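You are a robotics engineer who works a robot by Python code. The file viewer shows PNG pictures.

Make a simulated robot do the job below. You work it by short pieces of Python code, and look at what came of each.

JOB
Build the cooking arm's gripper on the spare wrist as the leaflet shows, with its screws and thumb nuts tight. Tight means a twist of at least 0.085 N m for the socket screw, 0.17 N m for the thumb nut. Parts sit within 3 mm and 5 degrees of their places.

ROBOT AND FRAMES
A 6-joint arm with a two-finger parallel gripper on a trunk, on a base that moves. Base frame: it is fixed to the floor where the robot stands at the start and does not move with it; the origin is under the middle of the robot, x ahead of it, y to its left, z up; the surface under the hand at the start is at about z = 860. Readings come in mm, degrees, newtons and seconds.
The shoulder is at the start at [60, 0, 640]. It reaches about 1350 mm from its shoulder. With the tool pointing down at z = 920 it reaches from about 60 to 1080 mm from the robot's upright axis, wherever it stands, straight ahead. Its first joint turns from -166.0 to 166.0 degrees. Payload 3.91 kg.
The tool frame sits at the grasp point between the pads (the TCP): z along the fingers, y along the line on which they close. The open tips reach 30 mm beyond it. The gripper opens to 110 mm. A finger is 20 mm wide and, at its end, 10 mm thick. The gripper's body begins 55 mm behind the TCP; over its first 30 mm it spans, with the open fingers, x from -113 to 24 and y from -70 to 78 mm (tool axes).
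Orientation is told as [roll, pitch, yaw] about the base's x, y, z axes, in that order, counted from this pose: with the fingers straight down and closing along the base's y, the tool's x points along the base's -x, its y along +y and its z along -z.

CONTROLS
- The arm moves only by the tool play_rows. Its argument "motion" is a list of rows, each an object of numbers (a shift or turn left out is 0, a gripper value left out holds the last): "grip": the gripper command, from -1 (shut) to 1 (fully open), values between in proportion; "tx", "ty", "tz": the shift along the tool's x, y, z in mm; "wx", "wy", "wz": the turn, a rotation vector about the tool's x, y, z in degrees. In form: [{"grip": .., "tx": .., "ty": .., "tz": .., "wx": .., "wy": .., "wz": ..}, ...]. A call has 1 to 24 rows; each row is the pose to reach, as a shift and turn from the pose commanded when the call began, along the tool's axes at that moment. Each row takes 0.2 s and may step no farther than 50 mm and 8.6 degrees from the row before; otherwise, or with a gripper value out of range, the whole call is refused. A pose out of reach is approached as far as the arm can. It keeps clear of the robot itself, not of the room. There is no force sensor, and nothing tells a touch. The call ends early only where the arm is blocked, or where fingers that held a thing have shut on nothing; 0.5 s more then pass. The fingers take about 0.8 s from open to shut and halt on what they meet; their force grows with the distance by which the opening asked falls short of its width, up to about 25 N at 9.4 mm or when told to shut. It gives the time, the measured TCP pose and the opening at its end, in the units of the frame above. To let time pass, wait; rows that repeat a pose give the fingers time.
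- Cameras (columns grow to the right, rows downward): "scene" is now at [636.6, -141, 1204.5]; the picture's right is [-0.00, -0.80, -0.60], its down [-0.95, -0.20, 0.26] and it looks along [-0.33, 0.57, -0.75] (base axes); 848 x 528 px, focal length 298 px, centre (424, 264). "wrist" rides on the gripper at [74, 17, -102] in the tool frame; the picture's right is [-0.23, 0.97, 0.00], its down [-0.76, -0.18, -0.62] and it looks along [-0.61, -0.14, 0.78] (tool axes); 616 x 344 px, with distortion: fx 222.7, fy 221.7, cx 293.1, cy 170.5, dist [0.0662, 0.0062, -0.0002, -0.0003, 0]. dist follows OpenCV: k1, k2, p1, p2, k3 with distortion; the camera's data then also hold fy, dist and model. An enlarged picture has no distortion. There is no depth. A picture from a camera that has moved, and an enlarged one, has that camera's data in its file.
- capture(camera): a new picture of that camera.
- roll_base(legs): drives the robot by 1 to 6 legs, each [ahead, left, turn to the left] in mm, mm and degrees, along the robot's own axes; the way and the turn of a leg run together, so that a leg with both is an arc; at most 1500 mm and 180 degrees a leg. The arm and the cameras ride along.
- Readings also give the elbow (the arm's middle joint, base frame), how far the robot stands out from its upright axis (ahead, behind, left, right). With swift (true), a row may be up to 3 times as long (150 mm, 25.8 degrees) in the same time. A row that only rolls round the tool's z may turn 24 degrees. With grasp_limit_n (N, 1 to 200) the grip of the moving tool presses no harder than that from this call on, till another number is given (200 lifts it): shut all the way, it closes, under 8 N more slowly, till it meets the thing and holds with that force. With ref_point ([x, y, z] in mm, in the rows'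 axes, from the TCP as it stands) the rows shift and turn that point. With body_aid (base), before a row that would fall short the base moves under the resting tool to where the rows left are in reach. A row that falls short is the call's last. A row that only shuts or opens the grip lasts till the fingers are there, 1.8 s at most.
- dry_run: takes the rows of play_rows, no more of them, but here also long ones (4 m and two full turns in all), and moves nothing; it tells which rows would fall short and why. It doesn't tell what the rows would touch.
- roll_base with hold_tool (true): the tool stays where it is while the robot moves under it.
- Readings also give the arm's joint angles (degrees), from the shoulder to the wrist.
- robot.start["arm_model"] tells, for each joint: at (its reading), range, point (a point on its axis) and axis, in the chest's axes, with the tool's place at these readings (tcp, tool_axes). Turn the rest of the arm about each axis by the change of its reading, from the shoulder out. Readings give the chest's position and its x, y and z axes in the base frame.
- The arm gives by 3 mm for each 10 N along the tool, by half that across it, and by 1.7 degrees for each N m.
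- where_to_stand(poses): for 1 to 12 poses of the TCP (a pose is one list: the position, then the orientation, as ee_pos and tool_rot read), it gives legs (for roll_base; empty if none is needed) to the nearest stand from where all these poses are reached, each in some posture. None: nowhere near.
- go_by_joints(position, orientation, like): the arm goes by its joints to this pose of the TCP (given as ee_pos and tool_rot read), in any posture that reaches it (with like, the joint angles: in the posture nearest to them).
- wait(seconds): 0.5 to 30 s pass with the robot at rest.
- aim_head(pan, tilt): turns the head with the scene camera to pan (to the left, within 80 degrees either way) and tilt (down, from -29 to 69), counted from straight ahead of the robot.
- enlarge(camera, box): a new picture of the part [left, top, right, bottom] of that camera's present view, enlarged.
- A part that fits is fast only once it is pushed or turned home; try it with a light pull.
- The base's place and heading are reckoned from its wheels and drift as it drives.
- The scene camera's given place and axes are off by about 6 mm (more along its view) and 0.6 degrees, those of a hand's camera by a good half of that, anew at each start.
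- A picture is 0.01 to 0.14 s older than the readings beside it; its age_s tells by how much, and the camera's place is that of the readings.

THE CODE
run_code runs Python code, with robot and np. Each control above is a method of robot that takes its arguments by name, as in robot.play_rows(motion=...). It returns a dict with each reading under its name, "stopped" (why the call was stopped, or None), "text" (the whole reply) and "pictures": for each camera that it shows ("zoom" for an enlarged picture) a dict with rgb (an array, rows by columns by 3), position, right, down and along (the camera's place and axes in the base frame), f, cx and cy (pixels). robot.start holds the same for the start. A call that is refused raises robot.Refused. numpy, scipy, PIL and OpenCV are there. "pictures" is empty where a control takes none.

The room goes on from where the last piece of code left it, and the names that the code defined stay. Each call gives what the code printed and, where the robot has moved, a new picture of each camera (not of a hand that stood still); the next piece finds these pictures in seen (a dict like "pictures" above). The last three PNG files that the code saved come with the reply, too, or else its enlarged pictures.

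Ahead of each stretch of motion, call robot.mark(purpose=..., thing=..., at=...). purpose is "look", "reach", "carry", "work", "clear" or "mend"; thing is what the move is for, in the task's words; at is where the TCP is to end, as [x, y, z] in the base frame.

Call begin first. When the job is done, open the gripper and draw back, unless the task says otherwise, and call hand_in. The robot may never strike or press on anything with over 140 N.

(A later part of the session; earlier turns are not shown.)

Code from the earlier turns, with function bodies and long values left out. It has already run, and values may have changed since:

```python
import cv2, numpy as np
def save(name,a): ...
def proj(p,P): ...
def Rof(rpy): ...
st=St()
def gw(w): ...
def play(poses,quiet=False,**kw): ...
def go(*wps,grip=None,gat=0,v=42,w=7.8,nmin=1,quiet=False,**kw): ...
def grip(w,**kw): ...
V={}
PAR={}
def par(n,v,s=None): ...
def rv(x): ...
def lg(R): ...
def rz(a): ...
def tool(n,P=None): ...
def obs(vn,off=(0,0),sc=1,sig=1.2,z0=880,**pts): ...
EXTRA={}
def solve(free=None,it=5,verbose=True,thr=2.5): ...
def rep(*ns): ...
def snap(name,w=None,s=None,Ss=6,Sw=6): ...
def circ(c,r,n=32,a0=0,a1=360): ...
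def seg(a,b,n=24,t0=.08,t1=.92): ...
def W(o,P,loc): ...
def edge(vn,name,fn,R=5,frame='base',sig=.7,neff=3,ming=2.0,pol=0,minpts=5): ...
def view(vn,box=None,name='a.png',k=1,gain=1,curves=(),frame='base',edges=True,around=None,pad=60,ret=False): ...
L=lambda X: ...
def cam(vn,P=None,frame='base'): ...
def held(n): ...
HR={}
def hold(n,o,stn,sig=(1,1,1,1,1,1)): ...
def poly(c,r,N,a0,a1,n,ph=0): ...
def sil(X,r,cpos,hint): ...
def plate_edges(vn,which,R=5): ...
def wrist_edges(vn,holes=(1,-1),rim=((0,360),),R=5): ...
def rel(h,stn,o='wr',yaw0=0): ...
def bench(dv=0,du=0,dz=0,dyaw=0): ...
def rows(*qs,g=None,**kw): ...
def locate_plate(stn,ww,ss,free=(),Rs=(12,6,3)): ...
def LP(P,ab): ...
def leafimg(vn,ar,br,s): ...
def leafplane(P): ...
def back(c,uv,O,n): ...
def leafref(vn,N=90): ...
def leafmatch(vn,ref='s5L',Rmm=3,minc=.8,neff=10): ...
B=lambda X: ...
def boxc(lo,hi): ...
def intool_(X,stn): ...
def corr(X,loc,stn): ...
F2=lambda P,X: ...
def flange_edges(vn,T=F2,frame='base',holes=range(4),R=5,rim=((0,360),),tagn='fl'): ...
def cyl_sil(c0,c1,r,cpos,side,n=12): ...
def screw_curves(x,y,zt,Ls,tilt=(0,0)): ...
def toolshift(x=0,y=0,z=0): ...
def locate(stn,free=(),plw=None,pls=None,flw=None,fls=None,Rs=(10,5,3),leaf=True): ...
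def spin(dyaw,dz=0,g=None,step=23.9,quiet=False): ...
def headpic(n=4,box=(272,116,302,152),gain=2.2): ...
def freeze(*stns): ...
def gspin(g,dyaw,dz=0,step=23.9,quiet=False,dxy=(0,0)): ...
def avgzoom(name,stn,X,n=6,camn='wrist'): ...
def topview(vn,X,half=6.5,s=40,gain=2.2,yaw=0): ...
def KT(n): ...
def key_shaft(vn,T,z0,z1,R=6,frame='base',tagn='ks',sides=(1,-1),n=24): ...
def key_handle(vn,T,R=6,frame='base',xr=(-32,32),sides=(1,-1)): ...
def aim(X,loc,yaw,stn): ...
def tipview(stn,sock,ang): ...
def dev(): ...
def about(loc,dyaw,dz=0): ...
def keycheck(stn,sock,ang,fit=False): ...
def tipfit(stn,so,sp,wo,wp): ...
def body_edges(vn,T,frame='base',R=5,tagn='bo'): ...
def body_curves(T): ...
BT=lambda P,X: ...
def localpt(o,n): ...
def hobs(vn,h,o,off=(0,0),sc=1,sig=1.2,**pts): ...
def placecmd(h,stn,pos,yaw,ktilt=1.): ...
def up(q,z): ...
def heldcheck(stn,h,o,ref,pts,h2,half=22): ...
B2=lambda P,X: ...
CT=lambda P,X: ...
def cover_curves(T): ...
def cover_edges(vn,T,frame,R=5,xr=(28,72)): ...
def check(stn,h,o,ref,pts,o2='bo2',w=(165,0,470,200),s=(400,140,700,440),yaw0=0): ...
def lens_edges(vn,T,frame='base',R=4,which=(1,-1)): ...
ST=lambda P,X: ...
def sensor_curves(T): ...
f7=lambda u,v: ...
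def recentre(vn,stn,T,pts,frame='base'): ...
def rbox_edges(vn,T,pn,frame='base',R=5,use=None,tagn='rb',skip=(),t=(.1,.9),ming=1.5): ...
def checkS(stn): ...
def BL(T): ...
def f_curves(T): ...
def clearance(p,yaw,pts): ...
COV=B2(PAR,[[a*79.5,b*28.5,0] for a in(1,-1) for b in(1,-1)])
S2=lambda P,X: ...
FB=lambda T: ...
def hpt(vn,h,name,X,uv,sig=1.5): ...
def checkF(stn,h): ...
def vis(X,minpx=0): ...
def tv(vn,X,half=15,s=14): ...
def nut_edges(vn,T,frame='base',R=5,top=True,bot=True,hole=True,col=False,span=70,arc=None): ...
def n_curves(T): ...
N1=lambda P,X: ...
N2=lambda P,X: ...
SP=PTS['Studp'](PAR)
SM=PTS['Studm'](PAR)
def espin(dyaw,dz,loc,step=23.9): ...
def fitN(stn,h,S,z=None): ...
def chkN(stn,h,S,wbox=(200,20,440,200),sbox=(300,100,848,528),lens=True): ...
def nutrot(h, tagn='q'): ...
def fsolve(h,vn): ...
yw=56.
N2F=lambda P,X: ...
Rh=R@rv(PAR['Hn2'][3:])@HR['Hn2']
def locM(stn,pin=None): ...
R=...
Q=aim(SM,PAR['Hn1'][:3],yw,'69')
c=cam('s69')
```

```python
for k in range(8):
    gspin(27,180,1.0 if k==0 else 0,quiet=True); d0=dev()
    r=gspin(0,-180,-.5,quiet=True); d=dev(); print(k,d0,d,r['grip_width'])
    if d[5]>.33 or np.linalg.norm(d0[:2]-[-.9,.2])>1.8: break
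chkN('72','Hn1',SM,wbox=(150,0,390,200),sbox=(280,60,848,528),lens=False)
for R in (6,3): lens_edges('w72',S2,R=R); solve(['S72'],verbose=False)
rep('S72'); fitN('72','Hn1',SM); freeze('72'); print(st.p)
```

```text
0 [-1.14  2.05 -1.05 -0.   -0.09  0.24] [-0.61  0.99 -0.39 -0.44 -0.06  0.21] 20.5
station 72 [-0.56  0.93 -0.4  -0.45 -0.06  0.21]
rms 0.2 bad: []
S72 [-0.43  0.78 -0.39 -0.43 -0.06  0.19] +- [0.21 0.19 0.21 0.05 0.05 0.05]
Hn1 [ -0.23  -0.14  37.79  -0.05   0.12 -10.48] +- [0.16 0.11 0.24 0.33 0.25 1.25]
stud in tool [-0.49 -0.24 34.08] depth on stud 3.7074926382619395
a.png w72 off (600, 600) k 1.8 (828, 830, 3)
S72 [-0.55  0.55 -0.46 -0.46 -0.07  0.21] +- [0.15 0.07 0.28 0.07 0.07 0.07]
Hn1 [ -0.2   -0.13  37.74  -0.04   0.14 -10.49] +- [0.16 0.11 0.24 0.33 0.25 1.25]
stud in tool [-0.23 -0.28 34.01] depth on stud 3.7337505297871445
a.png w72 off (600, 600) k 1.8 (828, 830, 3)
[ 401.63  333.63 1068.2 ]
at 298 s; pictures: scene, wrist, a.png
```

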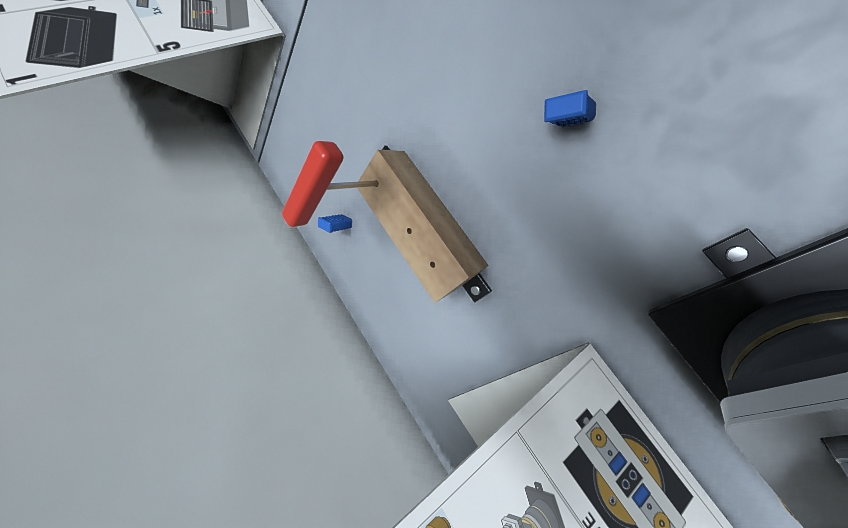

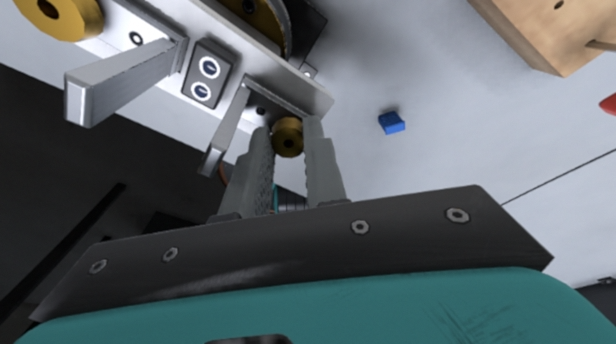

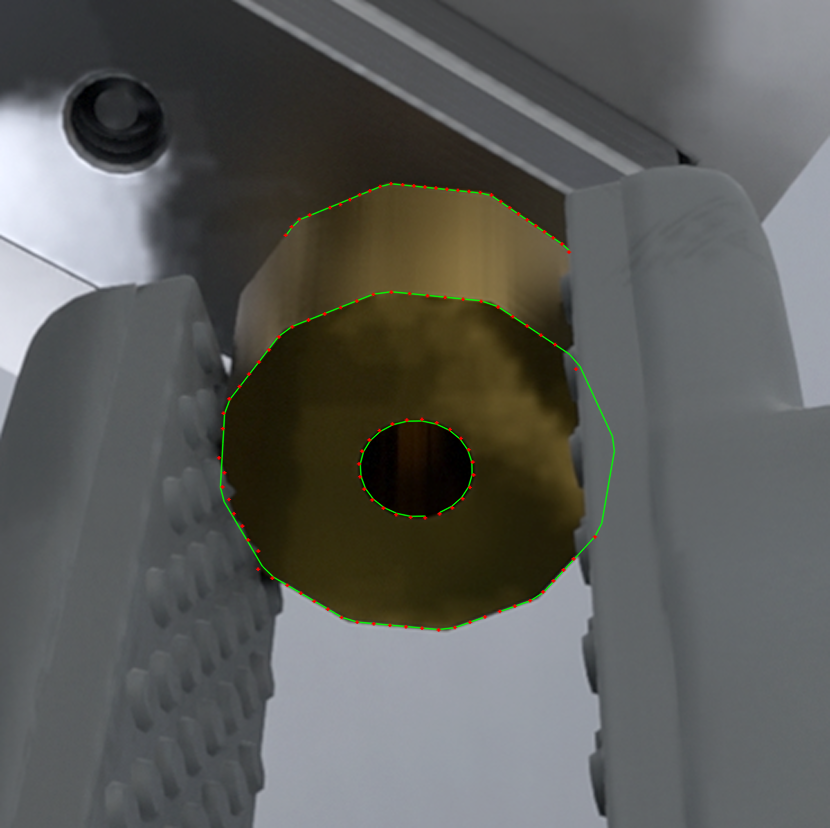

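```python
for k in range(7):
    gspin(26.5,180,0,dxy=(.1,-1) if k==0 else (0,0),quiet=True); d0=dev()
    r=gspin(0,-180,-.5,quiet=True); d=dev(); print(k,d0,d,r['grip_width'])
    if d[5]>.33 or np.linalg.norm(st.p[:2]+d0[:2]-SM[:2])>2.2: break
def chkM(stn):
    snap(stn,w=(150,0,390,200),s=(280,60,848,528),Ss=3); locate(stn)
    for R in (6,3): lens_edges('w'+stn,S2,R=R); solve(['S'+stn],verbose=False)
    rep('S'+stn); fitN(stn,'Hn1',SM); freeze(stn); print(st.p)
print(nutrot('Hn1'))
chkM('73')
```

```text
0 [-1.04  1.35 -0.04  0.1   0.12  0.12] [-1.48  0.82 -0.68 -0.05 -0.16 -0.28] 20.4
1 [-0.25  2.22 -0.47 -0.12 -0.15  0.27] [-1.23  0.13 -0.42  0.04  0.24 -0.09] 20.8
2 [-0.59  1.42 -0.71 -0.33 -0.07  0.13] [-0.8   0.9  -0.68  0.11  0.17 -0.25] 20.6
3 [-0.98  1.32 -0.38 -0.04  0.26  0.24] [-0.88  0.83 -0.55 -0.04 -0.19  0.05] 20.7
4 [ 0.01  0.99 -0.2  -0.03 -0.03  0.34] [-0.75  0.34 -0.12  0.11  0.02 -0.13] 20.4
5 [-0.47  1.45 -1.2  -0.06 -0.15  0.04] [ 0.13  1.03 -0.91 -0.01  0.08 -0.07] 20.2
6 [-0.82  2.11 -0.88 -0.21  0.    0.28] [-0.9   0.52 -0.83  0.17 -0.01  0.12] 20.4
(np.int64(92), array([ 0.68, -0.13, 37.63, -0.11, -0.12, -7.23]))
station 73 [-0.96  0.53 -0.81  0.17 -0.01  0.12]
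rms 0.13 bad: []
S73 [-0.87  0.57 -0.75  0.18 -0.02  0.13] +- [0.21 0.19 0.21 0.04 0.05 0.05]
S73 [-1.04  0.42 -0.66  0.19 -0.05  0.13] +- [0.11 0.05 0.16 0.03 0.04 0.03]
Hn1 [ 0.76 -0.14 37.46 -0.01 -0.14 -7.27] +- [0.15 0.11 0.24 0.33 0.25 1.24]
stud in tool [ 0.63 -0.37 30.31] depth on stud 7.155155584604074
a.png w73 off (590, 590) k 1.8 (833, 844, 3)
[ 401.73  332.63 1064.7 ]
at 335 s; pictures: scene, wrist, a.png
```

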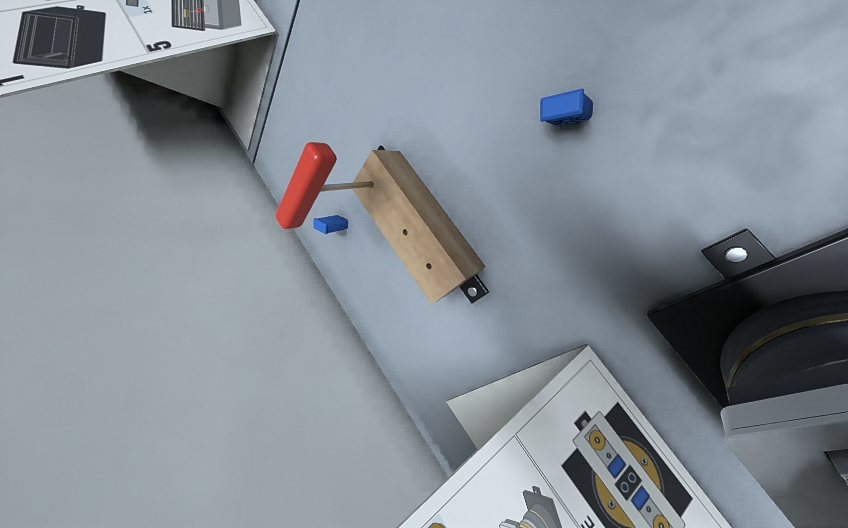

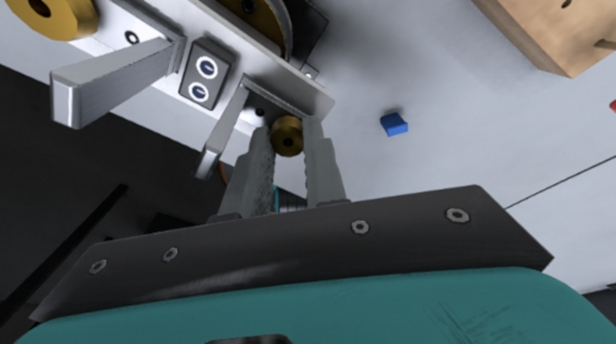

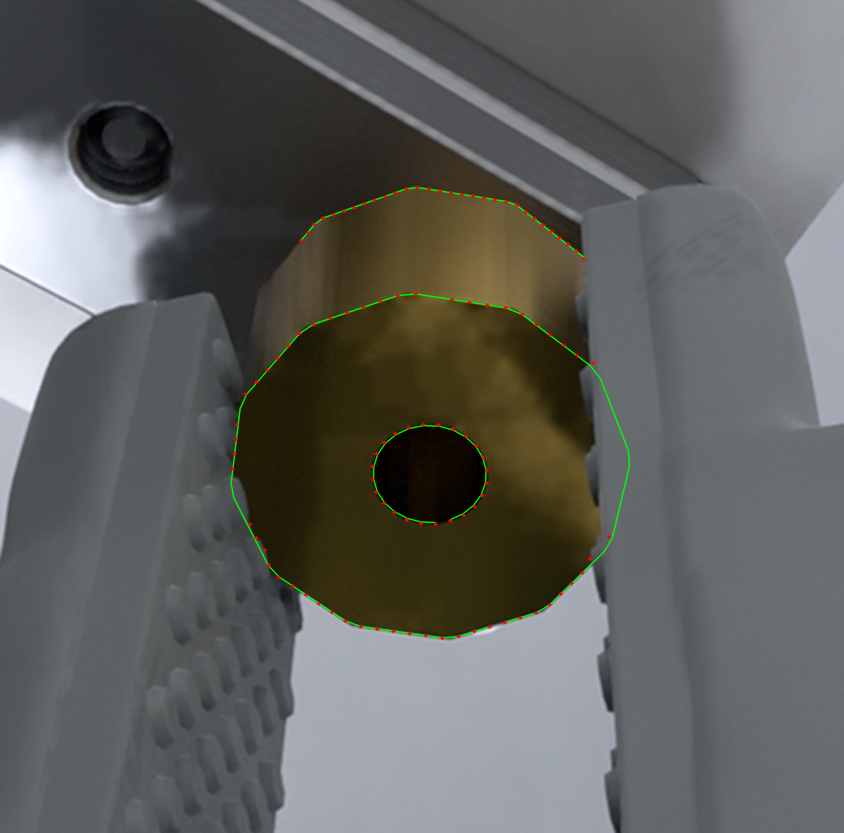

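```python
gspin(26.5,180,0,quiet=True); d0=dev()
r=gspin(0,-180,-.45); d=dev(); print(d0,d,nutrot('Hn1'))
view('wq',frame='tool',k=1.3,gain=1.3)
```

```text
t 340.2 pos [400.6, 334.2, 1063.6] rot [-0.2, 0.0, -124.0] w 20.5 j6 168.3 | cmd [ 401.73  332.63 1064.25] [   0.    0. -124.] d [-1.13  1.57 -0.65] 
[-1.31  1.26 -1.19 -0.13 -0.12  0.3 ] [-0.98  1.12 -0.62  0.17  0.12 -0.01] (np.int64(94), array([ 0.44, -0.09, 37.42, -0.3 , -0.07, -7.32]))
a.png wq off (0, 0) k 1.3 (447, 801, 3)
at 340 s; pictures: scene, wrist, a.png
```

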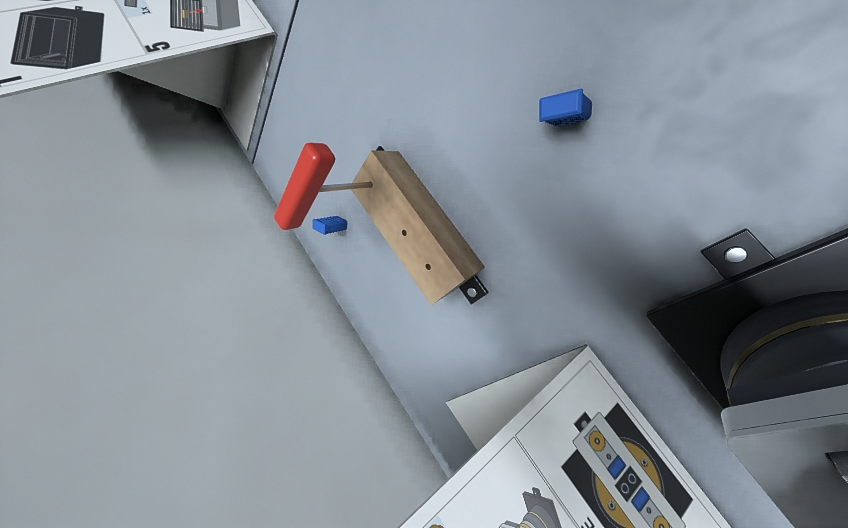

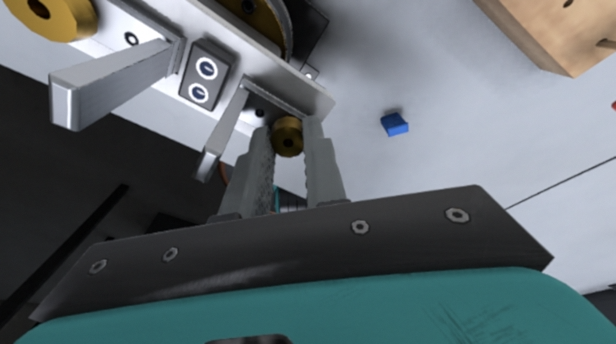

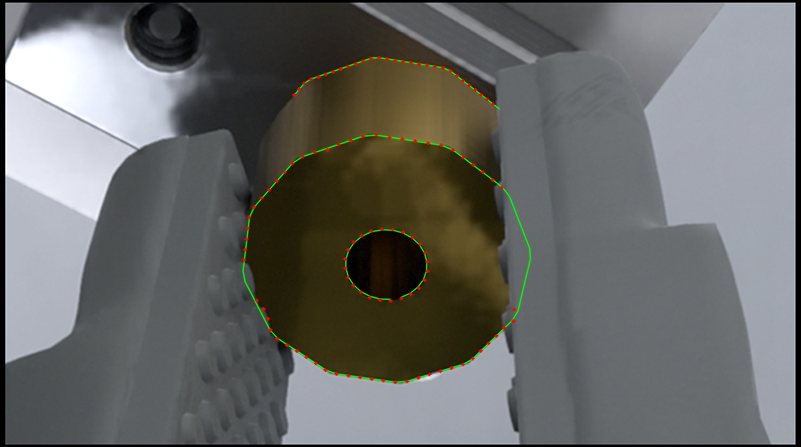

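```python
gspin(26.5,180,0,quiet=True); d0=dev()
r=gspin(0,-47.5,-.1); d=dev(); sc,v=nutrot('Hn1'); print(d0,d,sc,v); a0=v[5]
for k in range(6):
    r=gspin(None,-20,0); d=dev(); sc,v=nutrot('Hn1'); sl=(a0-v[5]+4)%30-4; a0=v[5]; print(d,sc,v,'slip',sl)
    if sl>17.5: break
view('wq',frame='tool',k=1.3,gain=1.3)
```

```text
t 344.4 pos [401.0, 334.2, 1063.8] rot [-0.2, 0.3, 8.9] w 21.7 j6 35.7 | cmd [ 401.73  332.63 1064.15] [0.  0.  8.5] d [-0.73  1.57 -0.35] 
[-0.26  1.6  -0.45  0.02  0.1   0.1 ] [-0.76  1.49 -0.84 -0.24  0.21  0.37] 106 [ 0.61 -0.1  37.08 -0.18 -0.26  3.68]
t 345.1 pos [401.3, 334.1, 1063.8] rot [-0.4, 0.1, -11.2] w 21.3 j6 55.7 | cmd [ 401.73  332.63 1064.15] [  0.    0.  -11.5] d [-0.43  1.47 -0.35] 
[ 0.08  1.54 -0.8  -0.32  0.21  0.28] 97 [  0.71  -0.13  37.1   -0.12  -0.32 -16.26] slip 19.93414199994041
a.png wq off (0, 0) k 1.3 (447, 801, 3)
at 345 s; pictures: scene, wrist, a.png
```

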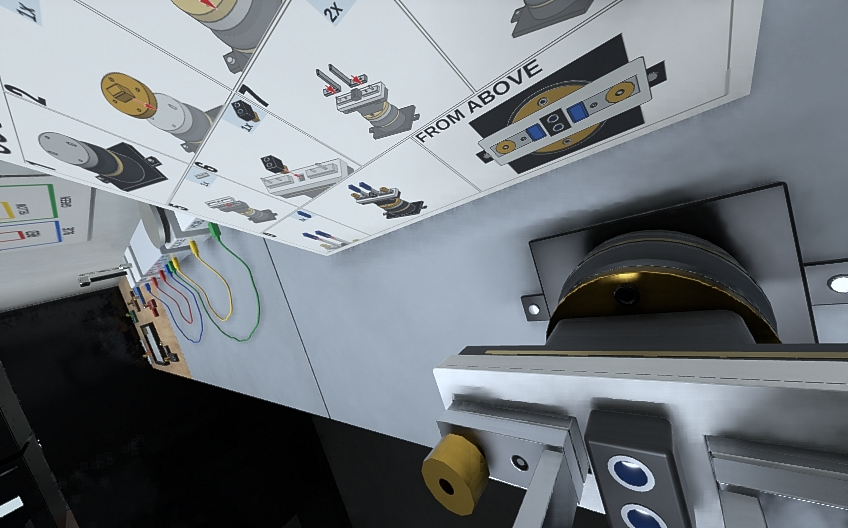

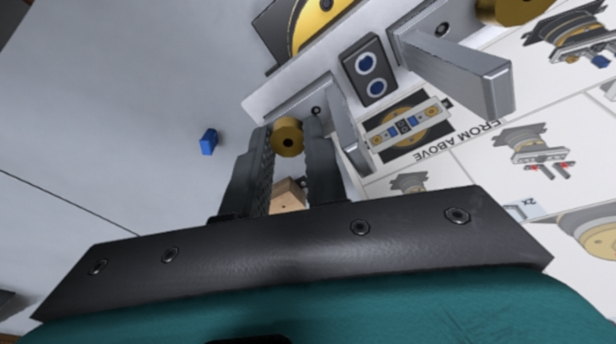

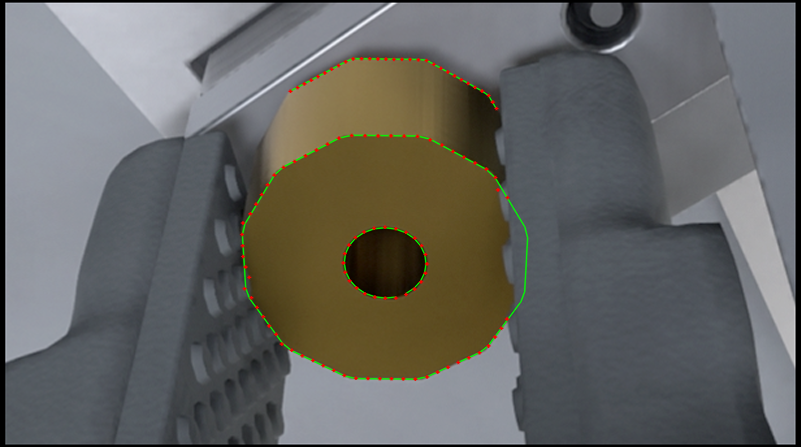

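```python
r=gspin(None,-20,0); d=dev(); sc,v=nutrot('Hn1'); sl=(a0-v[5]+4)%30-4; a0=v[5]; print(d,sc,v,'slip',sl)
view('wq',frame='tool',k=1.3,gain=1.3)
```

```text
t 345.8 pos [400.9, 334.0, 1063.6] rot [-0.4, 0.1, -31.2] w 21.8 j6 75.5 | cmd [ 401.73  332.63 1064.15] [  0.    0.  -31.5] d [-0.83  1.37 -0.55] 
[-0.56  1.16 -0.64 -0.18  0.25  0.37] 99 [ 0.37 -0.14 37.12 -0.28 -0.26 -6.16] slip 19.900215391285364
a.png wq off (0, 0) k 1.3 (447, 801, 3)
at 346 s; pictures: scene, wrist, a.png
```

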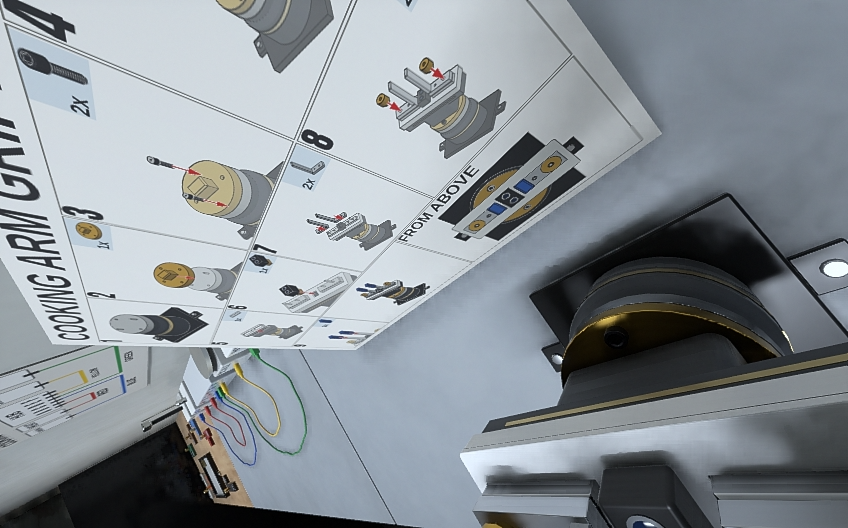

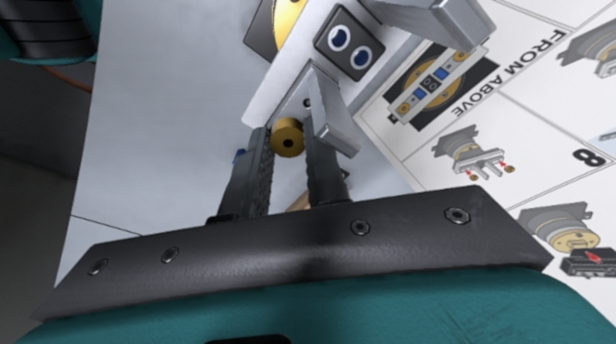

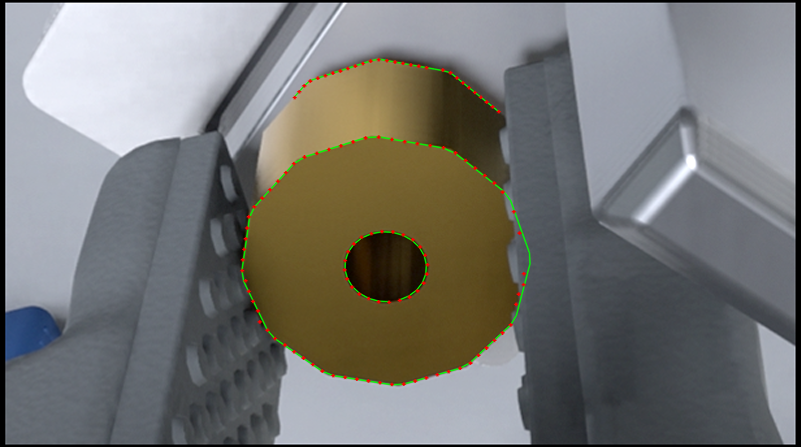

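```python
par('p2',[443.7,181.3,152],[5,5,10]); par('p1',[727.3,120.6,135],[5,5,10])
par('pc',[12.5,7,31,35,1.5],[1,1,2,2,.3]); par('pb',[12.3,6.8,-3,32,3],[1,1,.01,.01,1])
P1=lambda P,X:W('p1',P,X); P2=lambda P,X:W('p2',P,X)
def p_curves(T):
    a,b,z0,z1,r=PAR['pc']; q=lambda a,b,z:T(PAR,[[a,b,z],[-a,b,z],[-a,-b,z],[a,-b,z],[a,b,z]])
    return [q(a,b,z1-r),q(PAR['pb'][0],PAR['pb'][1],0)]
VP2=('s1','s7','s57p2','w2','s73','s60','s67'); VP1=('s3b','w3','s2','s0','s57p1','w22','s73','s31')
def padtiles(name):
    T=[]
    for vn,P_ in [(v,P2) for v in VP2]+[(v,P1) for v in VP1]:
        c=cam(vn); X=P_(PAR,[0,0,18]); s=np.linalg.norm(proj(c,X+c['right'])-proj(c,X))
        im=view(vn,around=X,pad=34*s,k=340/(68*s),curves=p_curves(P_),gain=1.3,ret=True); t=np.zeros((350,350,3),np.uint8); im=im[:350,:350]; t[:im.shape[0],:im.shape[1]]=im
        cv2.putText(t,vn,(3,14),0,.5,(255,255,0),1); T.append(t)
    save(name,np.vstack([np.hstack(T[i:i+5]) for i in (0,5,10)]))
padtiles('a.png')
```

```text
at 346 s; pictures: a.png
```

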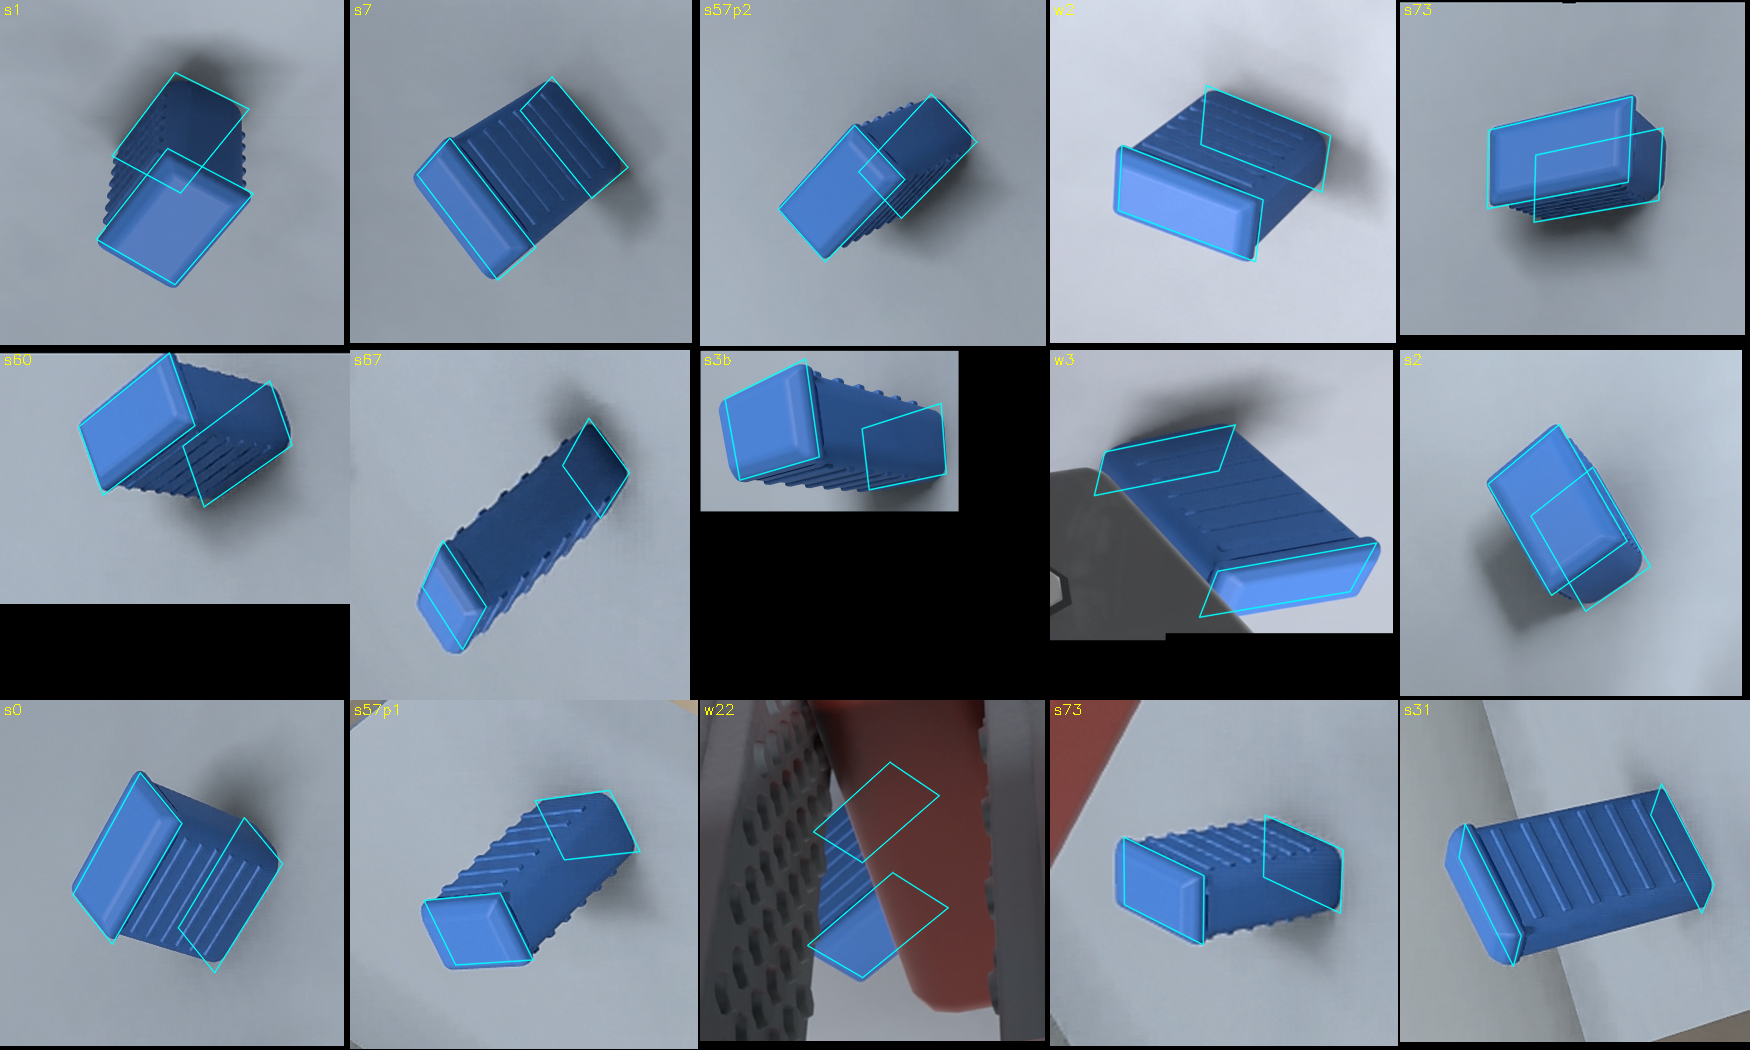

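```python
PAR['pc'][:]=[12.6,7.1,32,36.3,1.8]
def pad_edges(vn,T,frame='base',R=5,cap=True,bot=True,side=True,skip=()):
    cp=cam(vn,frame=frame)['position']; O=T(PAR,[0,0,0]); Rm=np.array([T(PAR,e)-O for e in np.eye(3)]).T; cl=Rm.T@(cp-O); out=[]
    if cap: out+=rbox_edges(vn,T,'pc',frame,R,use=[u for u in ('.++','.-+','+.+','-.+') if u not in skip],tagn='pc')
    if side: out+=rbox_edges(vn,T,'pb',frame,R,use={u:(.15,.8) for u in ('++.','+-.','-+.','--.') if u not in skip},tagn='pb')
    if bot:
        for s in (1,-1):
            if s*cl[0]>PAR['pb'][0]+.15*cl[2] and 'bx' not in skip and edge(vn,'pbx',lambda P,s=s:T(P,seg([s*P['pb'][0],-3.5,0],[s*P['pb'][0],3.5,0],10,0,1)),R,frame): out.append('bx')
            if s*cl[1]>PAR['pb'][1]+.3*cl[2] and 'by' not in skip and edge(vn,'pby',lambda P,s=s:T(P,seg([-8,s*P['pb'][1],0],[8,s*P['pb'][1],0],14,0,1)),R,frame): out.append('by')
    return out
VP1=('s3b','w3','s2','s0','s57p1','w2','s73','s31')
for R in (8,4,3):
    for vn in VP2: pad_edges(vn,P2,R=R,side=vn in('s7','w2'))
    for vn in VP1: pad_edges(vn,P1,R=R*(2 if vn=='s3b' else 1),side=vn in('s0','s31'),skip=('+.+','-.+') if vn=='w3' else ())
    solve(['p1','p2','pc','pb'])
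for n in('p1','p2','pc','pb'): rep(n)
padtiles('a.png')
```

```text
rms 1.64 bad: [(('e', 'w2', 'pc.++'), np.float64(3.0)), (('e', 's3b', 'pc-.+'), np.float64(2.8)), (('e', 's3b', 'pbx'), np.float64(7.9)), (('e', 'w3', 'pbx'), np.float64(3.0)), (('e', 's57p1', 'pc-.+'), np.float64(2.5)), (('e', 's31', 'pc.-+'), np.float64(3.8))]
rms 1.67 bad: [(('e', 'w2', 'pc.++'), np.float64(3.1)), (('e', 's3b', 'pc-.+'), np.float64(2.7)), (('e', 's3b', 'pbx'), np.float64(8.3)), (('e', 'w3', 'pbx'), np.float64(3.2)), (('e', 's57p1', 'pc-.+'), np.float64(2.5)), (('e', 's31', 'pc.-+'), np.float64(3.8))]
rms 1.68 bad: [(('e', 'w2', 'pc.++'), np.float64(3.1)), (('e', 's3b', 'pc-.+'), np.float64(2.9)), (('e', 's3b', 'pbx'), np.float64(9.1)), (('e', 's31', 'pc.-+'), np.float64(3.9))]
p1 [727.93 120.68 134.71] +- [0.02 0.03 0.16]
p2 [443.   181.2  152.13] +- [0.03 0.03 0.25]
pc [12.43  6.82 31.   35.95  1.97] +- [0.05 0.05 2.   0.08 0.2 ]
pb [12.6   7.39 -3.   32.    4.92] +- [0.03 0.04 0.01 0.01 0.14]
at 346 s; pictures: a.png
```

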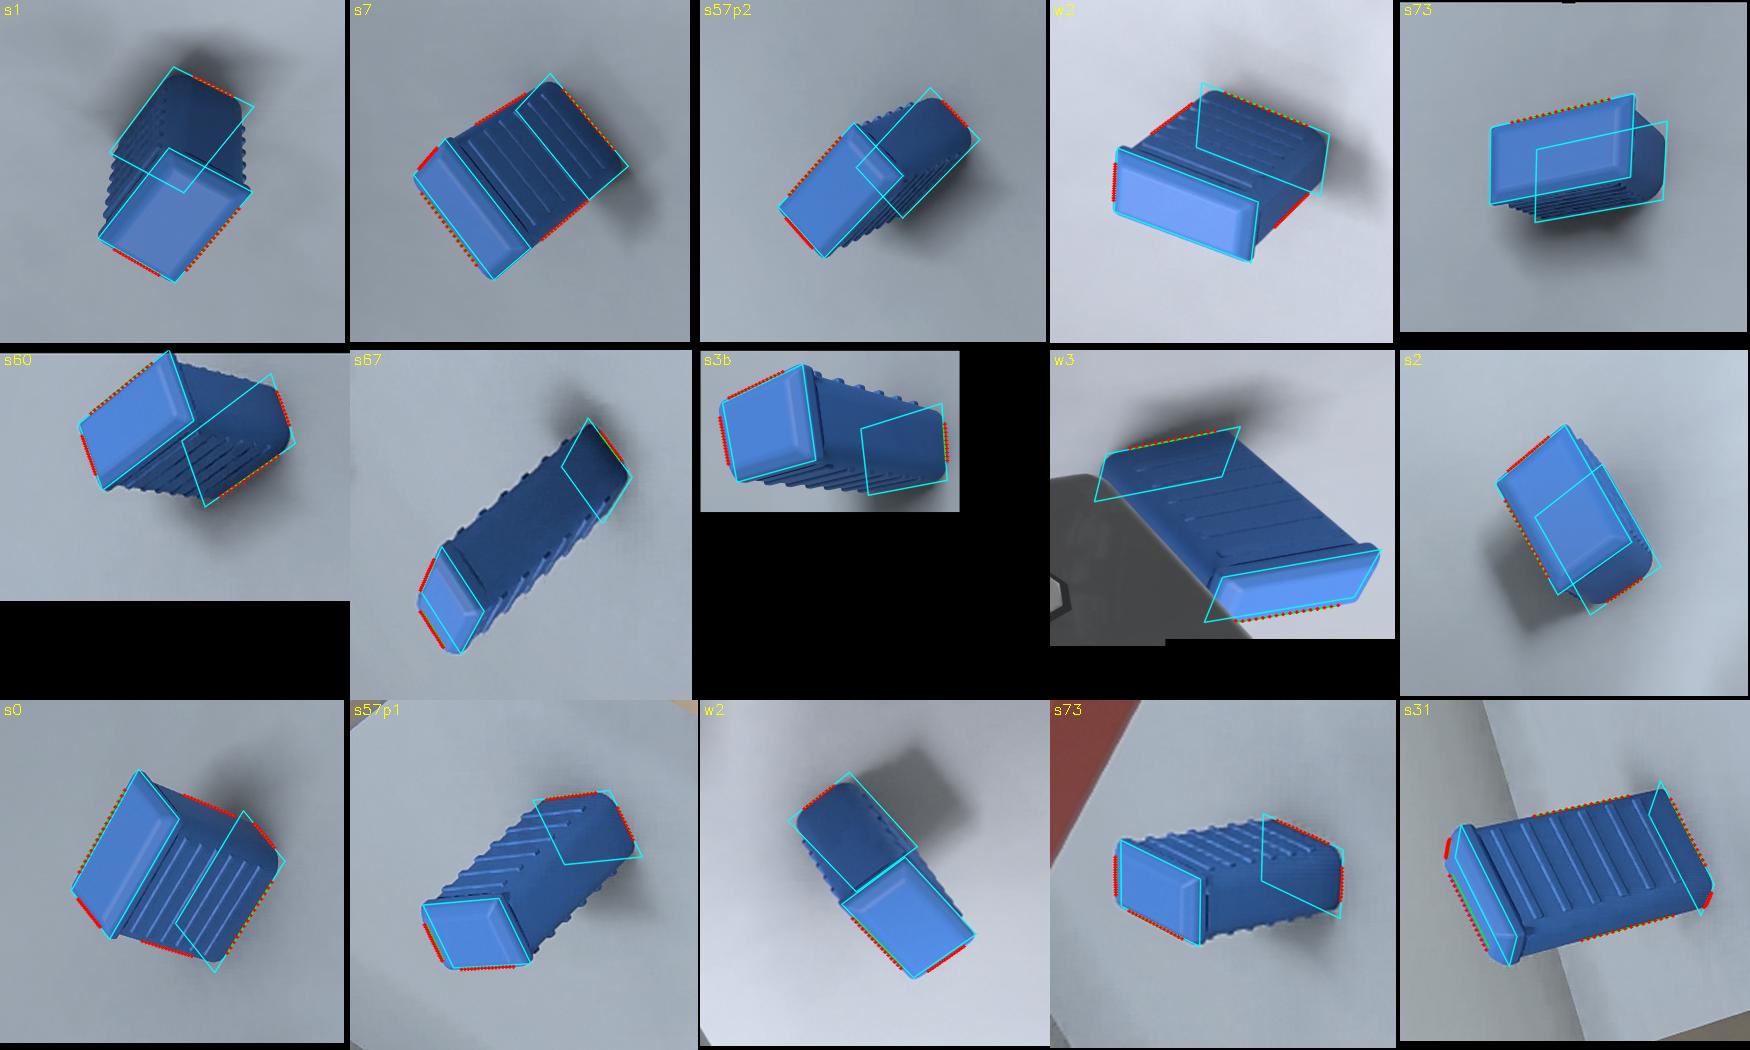

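```python
for k in [k for k in EXTRA if k[0]=='e' and k[2] in('pbx','pby')]: EXTRA.pop(k)
par('pb',[12.5,7.0,-3,32,4.2],[.02,.02,.01,.01,1]); solve(['p1','p2','pc','pb'])
for n in('p1','p2','pc','pb','key','keyh','khole'): rep(n)
par('keyB',[610,131,10.7],[3,3,10]); par('keyhB',[40,10,106,126,4],[2,2,2,2,1])
KB=lambda P,X:W('keyB',P,X)
kv=[v for _,v in vis([610,131,976]) if int(V[v]['stn'])>=31]; print(kv)
for R in (15,8,4):
    for vn in kv: rbox_edges(vn,KB,'keyhB',R=R,tagn='kb')
    solve(['keyB','keyhB'])
rep('keyB'); rep('keyhB')
a,b=PAR['keyhB'][:2]; KH=KB(PAR,[[a,b,116],[-a,b,116],[-a,-b,116],[a,-b,116]]); print(KH)
ev=np.array([np.cos(np.radians(10.75)),np.sin(np.radians(10.75)),0]); eu=np.array([-ev[1],ev[0],0])
WALL=[850*ev+u*eu for u in (-300,300)]
for nm,p,ys in (('pad2',PAR['p2'],(-27.9,-117.9,152.1)),('pad1',PAR['p1'],(44.7,-135.3,-45.3,134.7))):
    for y in ys: print(nm,y,'key',clearance(p,y,KH),'cover',clearance(p,y,COV),'wall dist',850-p[:2]@ev[:2],'theta',(y+180-10.75)%360, ((KH-[p[0],p[1],906])@Rof([0,0,y])).round(0).tolist())
T=[cv2.resize(view(vn,around=KB(PAR,[0,0,116]),pad=260,ret=True,curves=[seg(WALL[0]+[0,0,860],WALL[1]+[0,0,860],40,0,1)]),(500,500)) for vn in kv[:3]]
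save('a.png',np.hstack(T))
view('s67',name='b.png',k=.7,curves=[seg(850*ev+50*eu+[0,0,860],850*ev+600*eu+[0,0,860],40,0,1),np.r_[KH,KH[:1]]])
```

```text
rms 1.28 bad: [(('e', 'w2', 'pc.++'), np.float64(2.9)), (('e', 's3b', 'pc-.+'), np.float64(3.1)), (('e', 's31', 'pc.-+'), np.float64(3.9))]
p1 [727.93 120.66 134.7 ] +- [0.03 0.03 0.17]
p2 [443.02 181.21 152.22] +- [0.03 0.03 0.28]
pc [12.47  6.85 31.   35.97  2.09] +- [0.06 0.05 2.   0.08 0.21]
pb [12.5   7.   -3.   32.    4.15] +- [0.02 0.02 0.01 0.01 0.11]
key [ 0.   0.   0.   0.  -1.7  0. ] +- [2.   2.   0.01 3.   3.   5.  ]
keyh [ 8. 76.  8.  4.] +- [2. 3. 2. 1.]
khole [612.04 132.01 899.96] +- [0.01 0.01 0.01]
['s57p1', 's73', 's72']
rms 1.71 bad: []
rms 0.79 bad: []
rms 0.78 bad: []
keyB [609.22 133.55   9.15] +- [0.61 0.35 0.16]
keyhB [ 42.7    8.59 106.3  125.58   4.1 ] +- [0.31 0.29 0.55 0.46 0.95]
[[650.01 148.83 975.99]
 [565.69 135.25 975.99]
 [568.43 118.28 975.99]
 [652.74 131.86 975.99]]
pad2 -27.9 key (np.float64(9.920594638019054), 180) cover (np.float64(56.54719747116724), 58) wall dist 380.9559096102247 theta 141.35 [[-198.0, 68.0, -70.0], [-130.0, 17.0, -70.0], [-140.0, 3.0, -70.0], [-208.0, 55.0, -70.0]]
pad2 -117.9 key (np.float64(70.74942988873804), 72) cover (np.float64(73.64448594702208), 310) wall dist 380.9559096102247 theta 51.349999999999994 [[68.0, 198.0, -70.0], [17.0, 130.0, -70.0], [3.0, 140.0, -70.0], [55.0, 208.0, -70.0]]
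pad2 152.1 key (np.float64(45.07489650932348), 328) cover (np.float64(61.457144251369186), 236) wall dist 380.9559096102247 theta 321.35 [[198.0, -68.0, -70.0], [130.0, -17.0, -70.0], [140.0, -3.0, -70.0], [208.0, -55.0, -70.0]]
pad1 44.7 key (np.float64(13.95483748713609), 72) cover (np.float64(294.7970878239888), 72) wall dist 112.33711347970166 theta 213.95 [[36.0, 75.0, -70.0], [105.0, 124.0, -70.0], [115.0, 111.0, -70.0], [46.0, 61.0, -70.0]]
pad1 -135.3 key (np.float64(4.930086951394898), 236) cover (np.float64(263.9879763987513), 281) wall dist 112.33711347970166 theta 33.94999999999999 [[-36.0, -75.0, -70.0], [-105.0, -124.0, -70.0], [-115.0, -111.0, -70.0], [-46.0, -61.0, -70.0]]
pad1 -45.3 key (np.float64(17.02253082414765), 310) cover (np.float64(265.98047881446564), 344) wall dist 112.33711347970166 theta 123.94999999999999 [[75.0, -36.0, -70.0], [124.0, -105.0, -70.0], [111.0, -115.0, -70.0], [61.0, -46.0, -70.0]]
pad1 134.7 key (np.float64(-42.18792170293942), 82) cover (np.float64(228.05253239191677), 168) wall dist 112.33711347970166 theta 303.95 [[-75.0, 36.0, -70.0], [-124.0, 105.0, -70.0], [-111.0, 115.0, -70.0], [-61.0, 46.0, -70.0]]
b.png s67 off (0, 0) k 0.7 (739, 1047, 3)
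at 346 s; pictures: a.png, b.png
```

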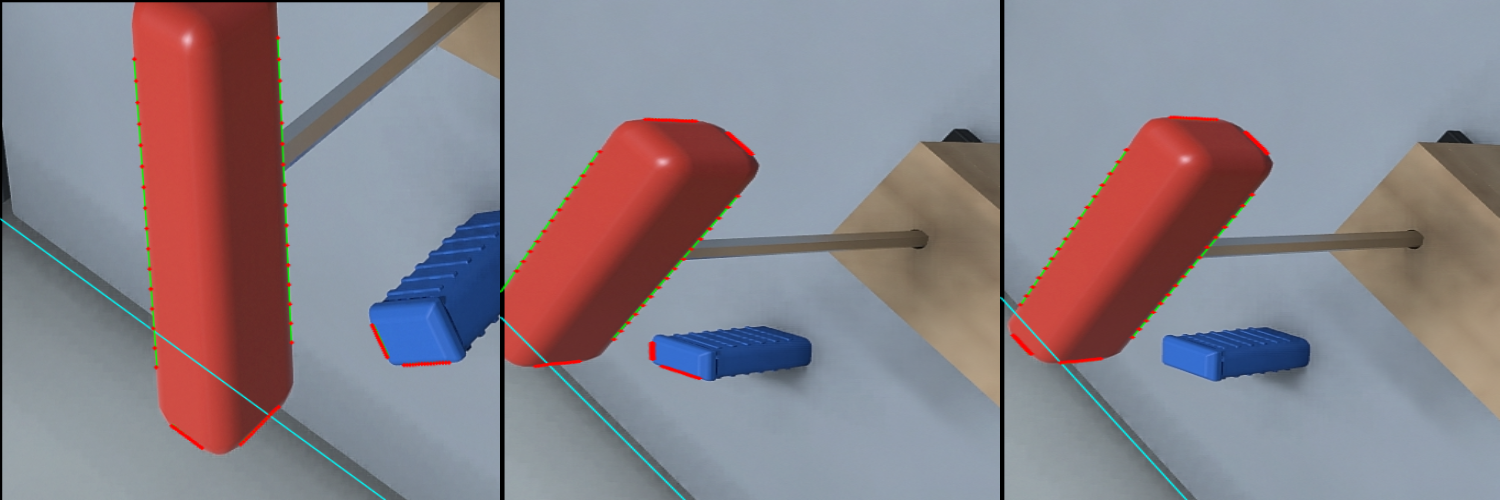

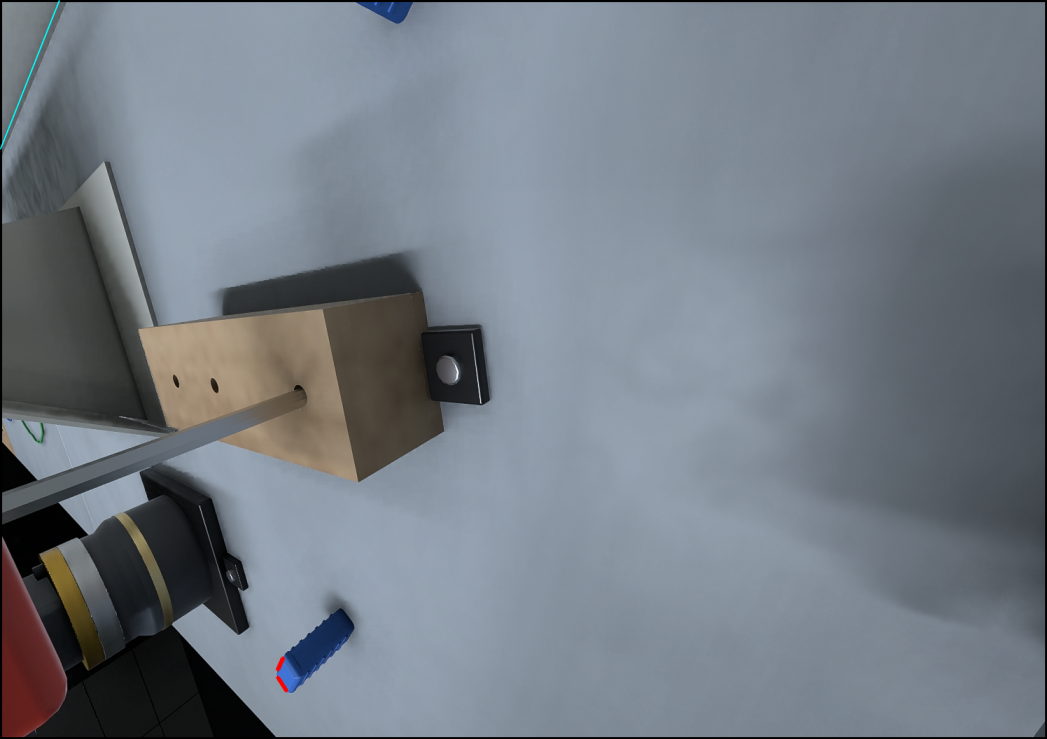

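```python
x,y=st.p[:2]
robot.mark(purpose='clear',thing='thumb nut',at=[float(x),float(y-2),1090.])
play([(st.p,st.rpy,gw(27)),(np.array([x,y-2,1090.]),st.rpy,None)])
robot.mark(purpose='reach',thing='pad',at=[443.,181.2,906.])
go([411,280,1090,-30.5],[435,197,1025,-28],[443,181.2,965,-27.8],[443,181.2,934,-27.8])
snap('74',w=(200,30,360,180),s=(0,0,848,528),Ss=2)
for n in ('blx','blb','ftb','fd'): rep(n)
view('w74',None,'a.png',gain=1.3,curves=p_curves(P2))
```

```text
t 347.0 pos [402.2, 331.3, 1090.4] rot [0.2, 0.1, -31.6] w 26.5 j6 75.8 | cmd [ 401.73  330.63 1090.  ] [  0.    0.  -31.5] d [0.47 0.67 0.4 ] 
t 349.0 pos [442.8, 182.4, 933.9] rot [-0.2, 0.2, -27.7] w 26.5 j6 53.2 | cmd [443.  181.2 934. ] [  0.    0.  -27.8] d [-0.2  1.2 -0.1] 
station 74 [-0.6   1.32 -0.57 -0.07  0.24  0.09]
blx [-14.46] +- [0.06]
blb [ 3.56  8.99  8.   74.16  0.89] +- [0.03 0.04 0.01 0.05 0.12]
ftb [27.   11.    0.    8.    0.35] +- None
fd [22.04  7.72] +- [0.12 0.1 ]
a.png w74 off (0, 0) k 1 (900, 960, 3)
at 349 s; pictures: scene, wrist, a.png
```

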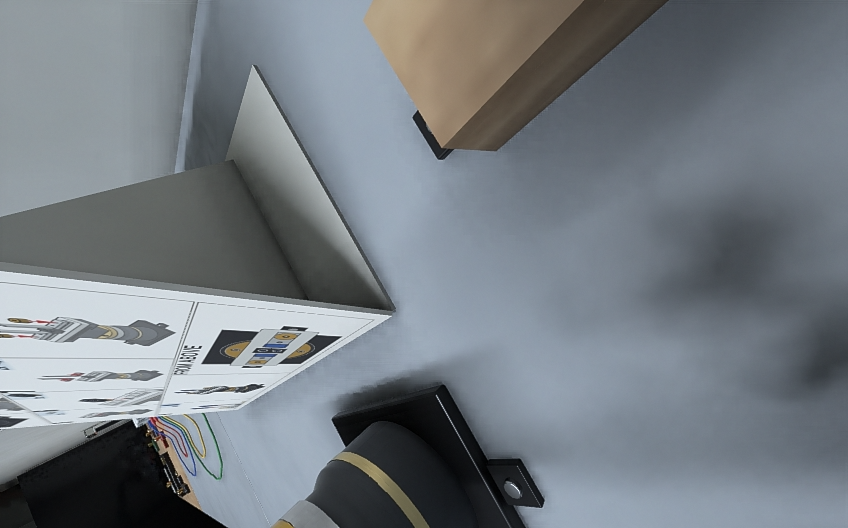

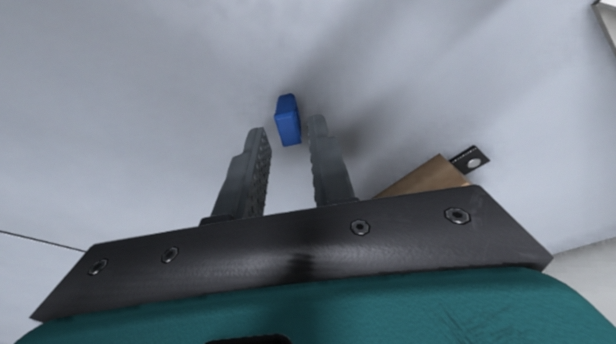

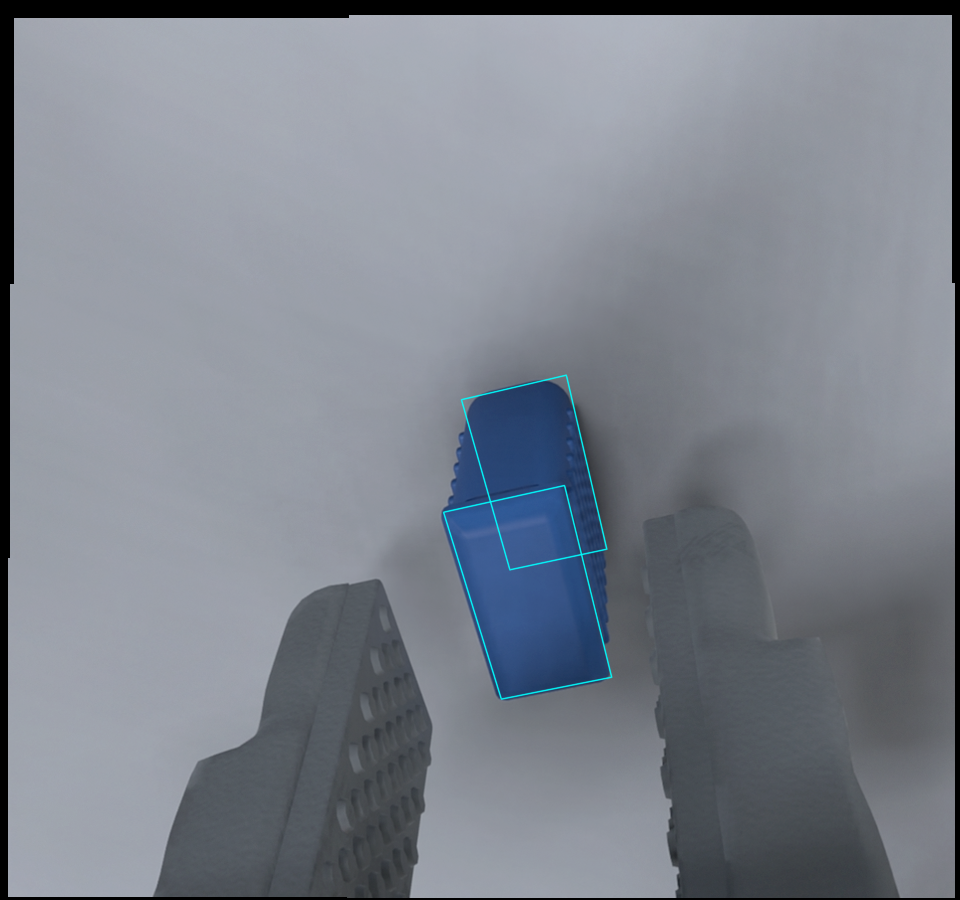

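```python
for R in (6,3): print(pad_edges('w74',P2,R=R,side=False)); solve(['S74'],verbose=False)
rep('S74'); print(intool_(P2(PAR,[0,0,36]),'74'))
Q=aim(P2(PAR,[0,0,36]),[0,-.1,9.5],PAR['p2'][2]-180-PAR['S74'][5],'74'); print(Q); freeze('74')
assert np.linalg.norm(Q[:2]-st.p[:2])<2.5 and 904<Q[2]<909
rows(up(Q,12),up(Q,2),Q,Q)
grip(0)
snap('75',w=(230,70,350,190))
hold('Hp2','p2','75',(1,1,.5,1,.5,2)); PAR['Hp2'][1]=-.13; print(PAR['Hp2'],lg(HR['Hp2']@np.diag([1,-1,-1])))
view('w75',None,k=1.4,gain=1.5,frame='tool',curves=p_curves(held('Hp2')))
```

```text
['.++', '-.+', 'bx']
['.++', '-.+', 'bx']
S74 [-0.23  1.49 -0.92 -0.08  0.21  0.09] +- [0.11 0.11 0.22 0.07 0.07 0.07]
[-1.01 -1.09 37.1 ]
[443.33 179.82 906.41   0.     0.   -27.87]
t 349.9 pos [442.6, 180.3, 906.3] rot [-0.1, 0.1, -27.7] w 26.5 j6 53.0 | cmd [443.33 179.82 906.41] [  0.     0.   -27.87] d [-0.73  0.48 -0.11] 
t 350.8 pos [443.1, 180.3, 906.3] rot [-0.2, 0.1, -27.7] w 13.7 j6 53.0 | cmd [443.33 179.82 906.41] [  0.     0.   -27.87] d [-0.23  0.48 -0.11] 
station 75 [-0.07  0.87 -0.44 -0.1   0.2   0.16]
[ 0.36 -0.13 45.98  0.    0.    0.  ] [-0.18 -0.13  0.07]
a.png w75 off (0, 0) k 1.4 (1008, 1008, 3)
at 351 s; pictures: scene, wrist, a.png
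```

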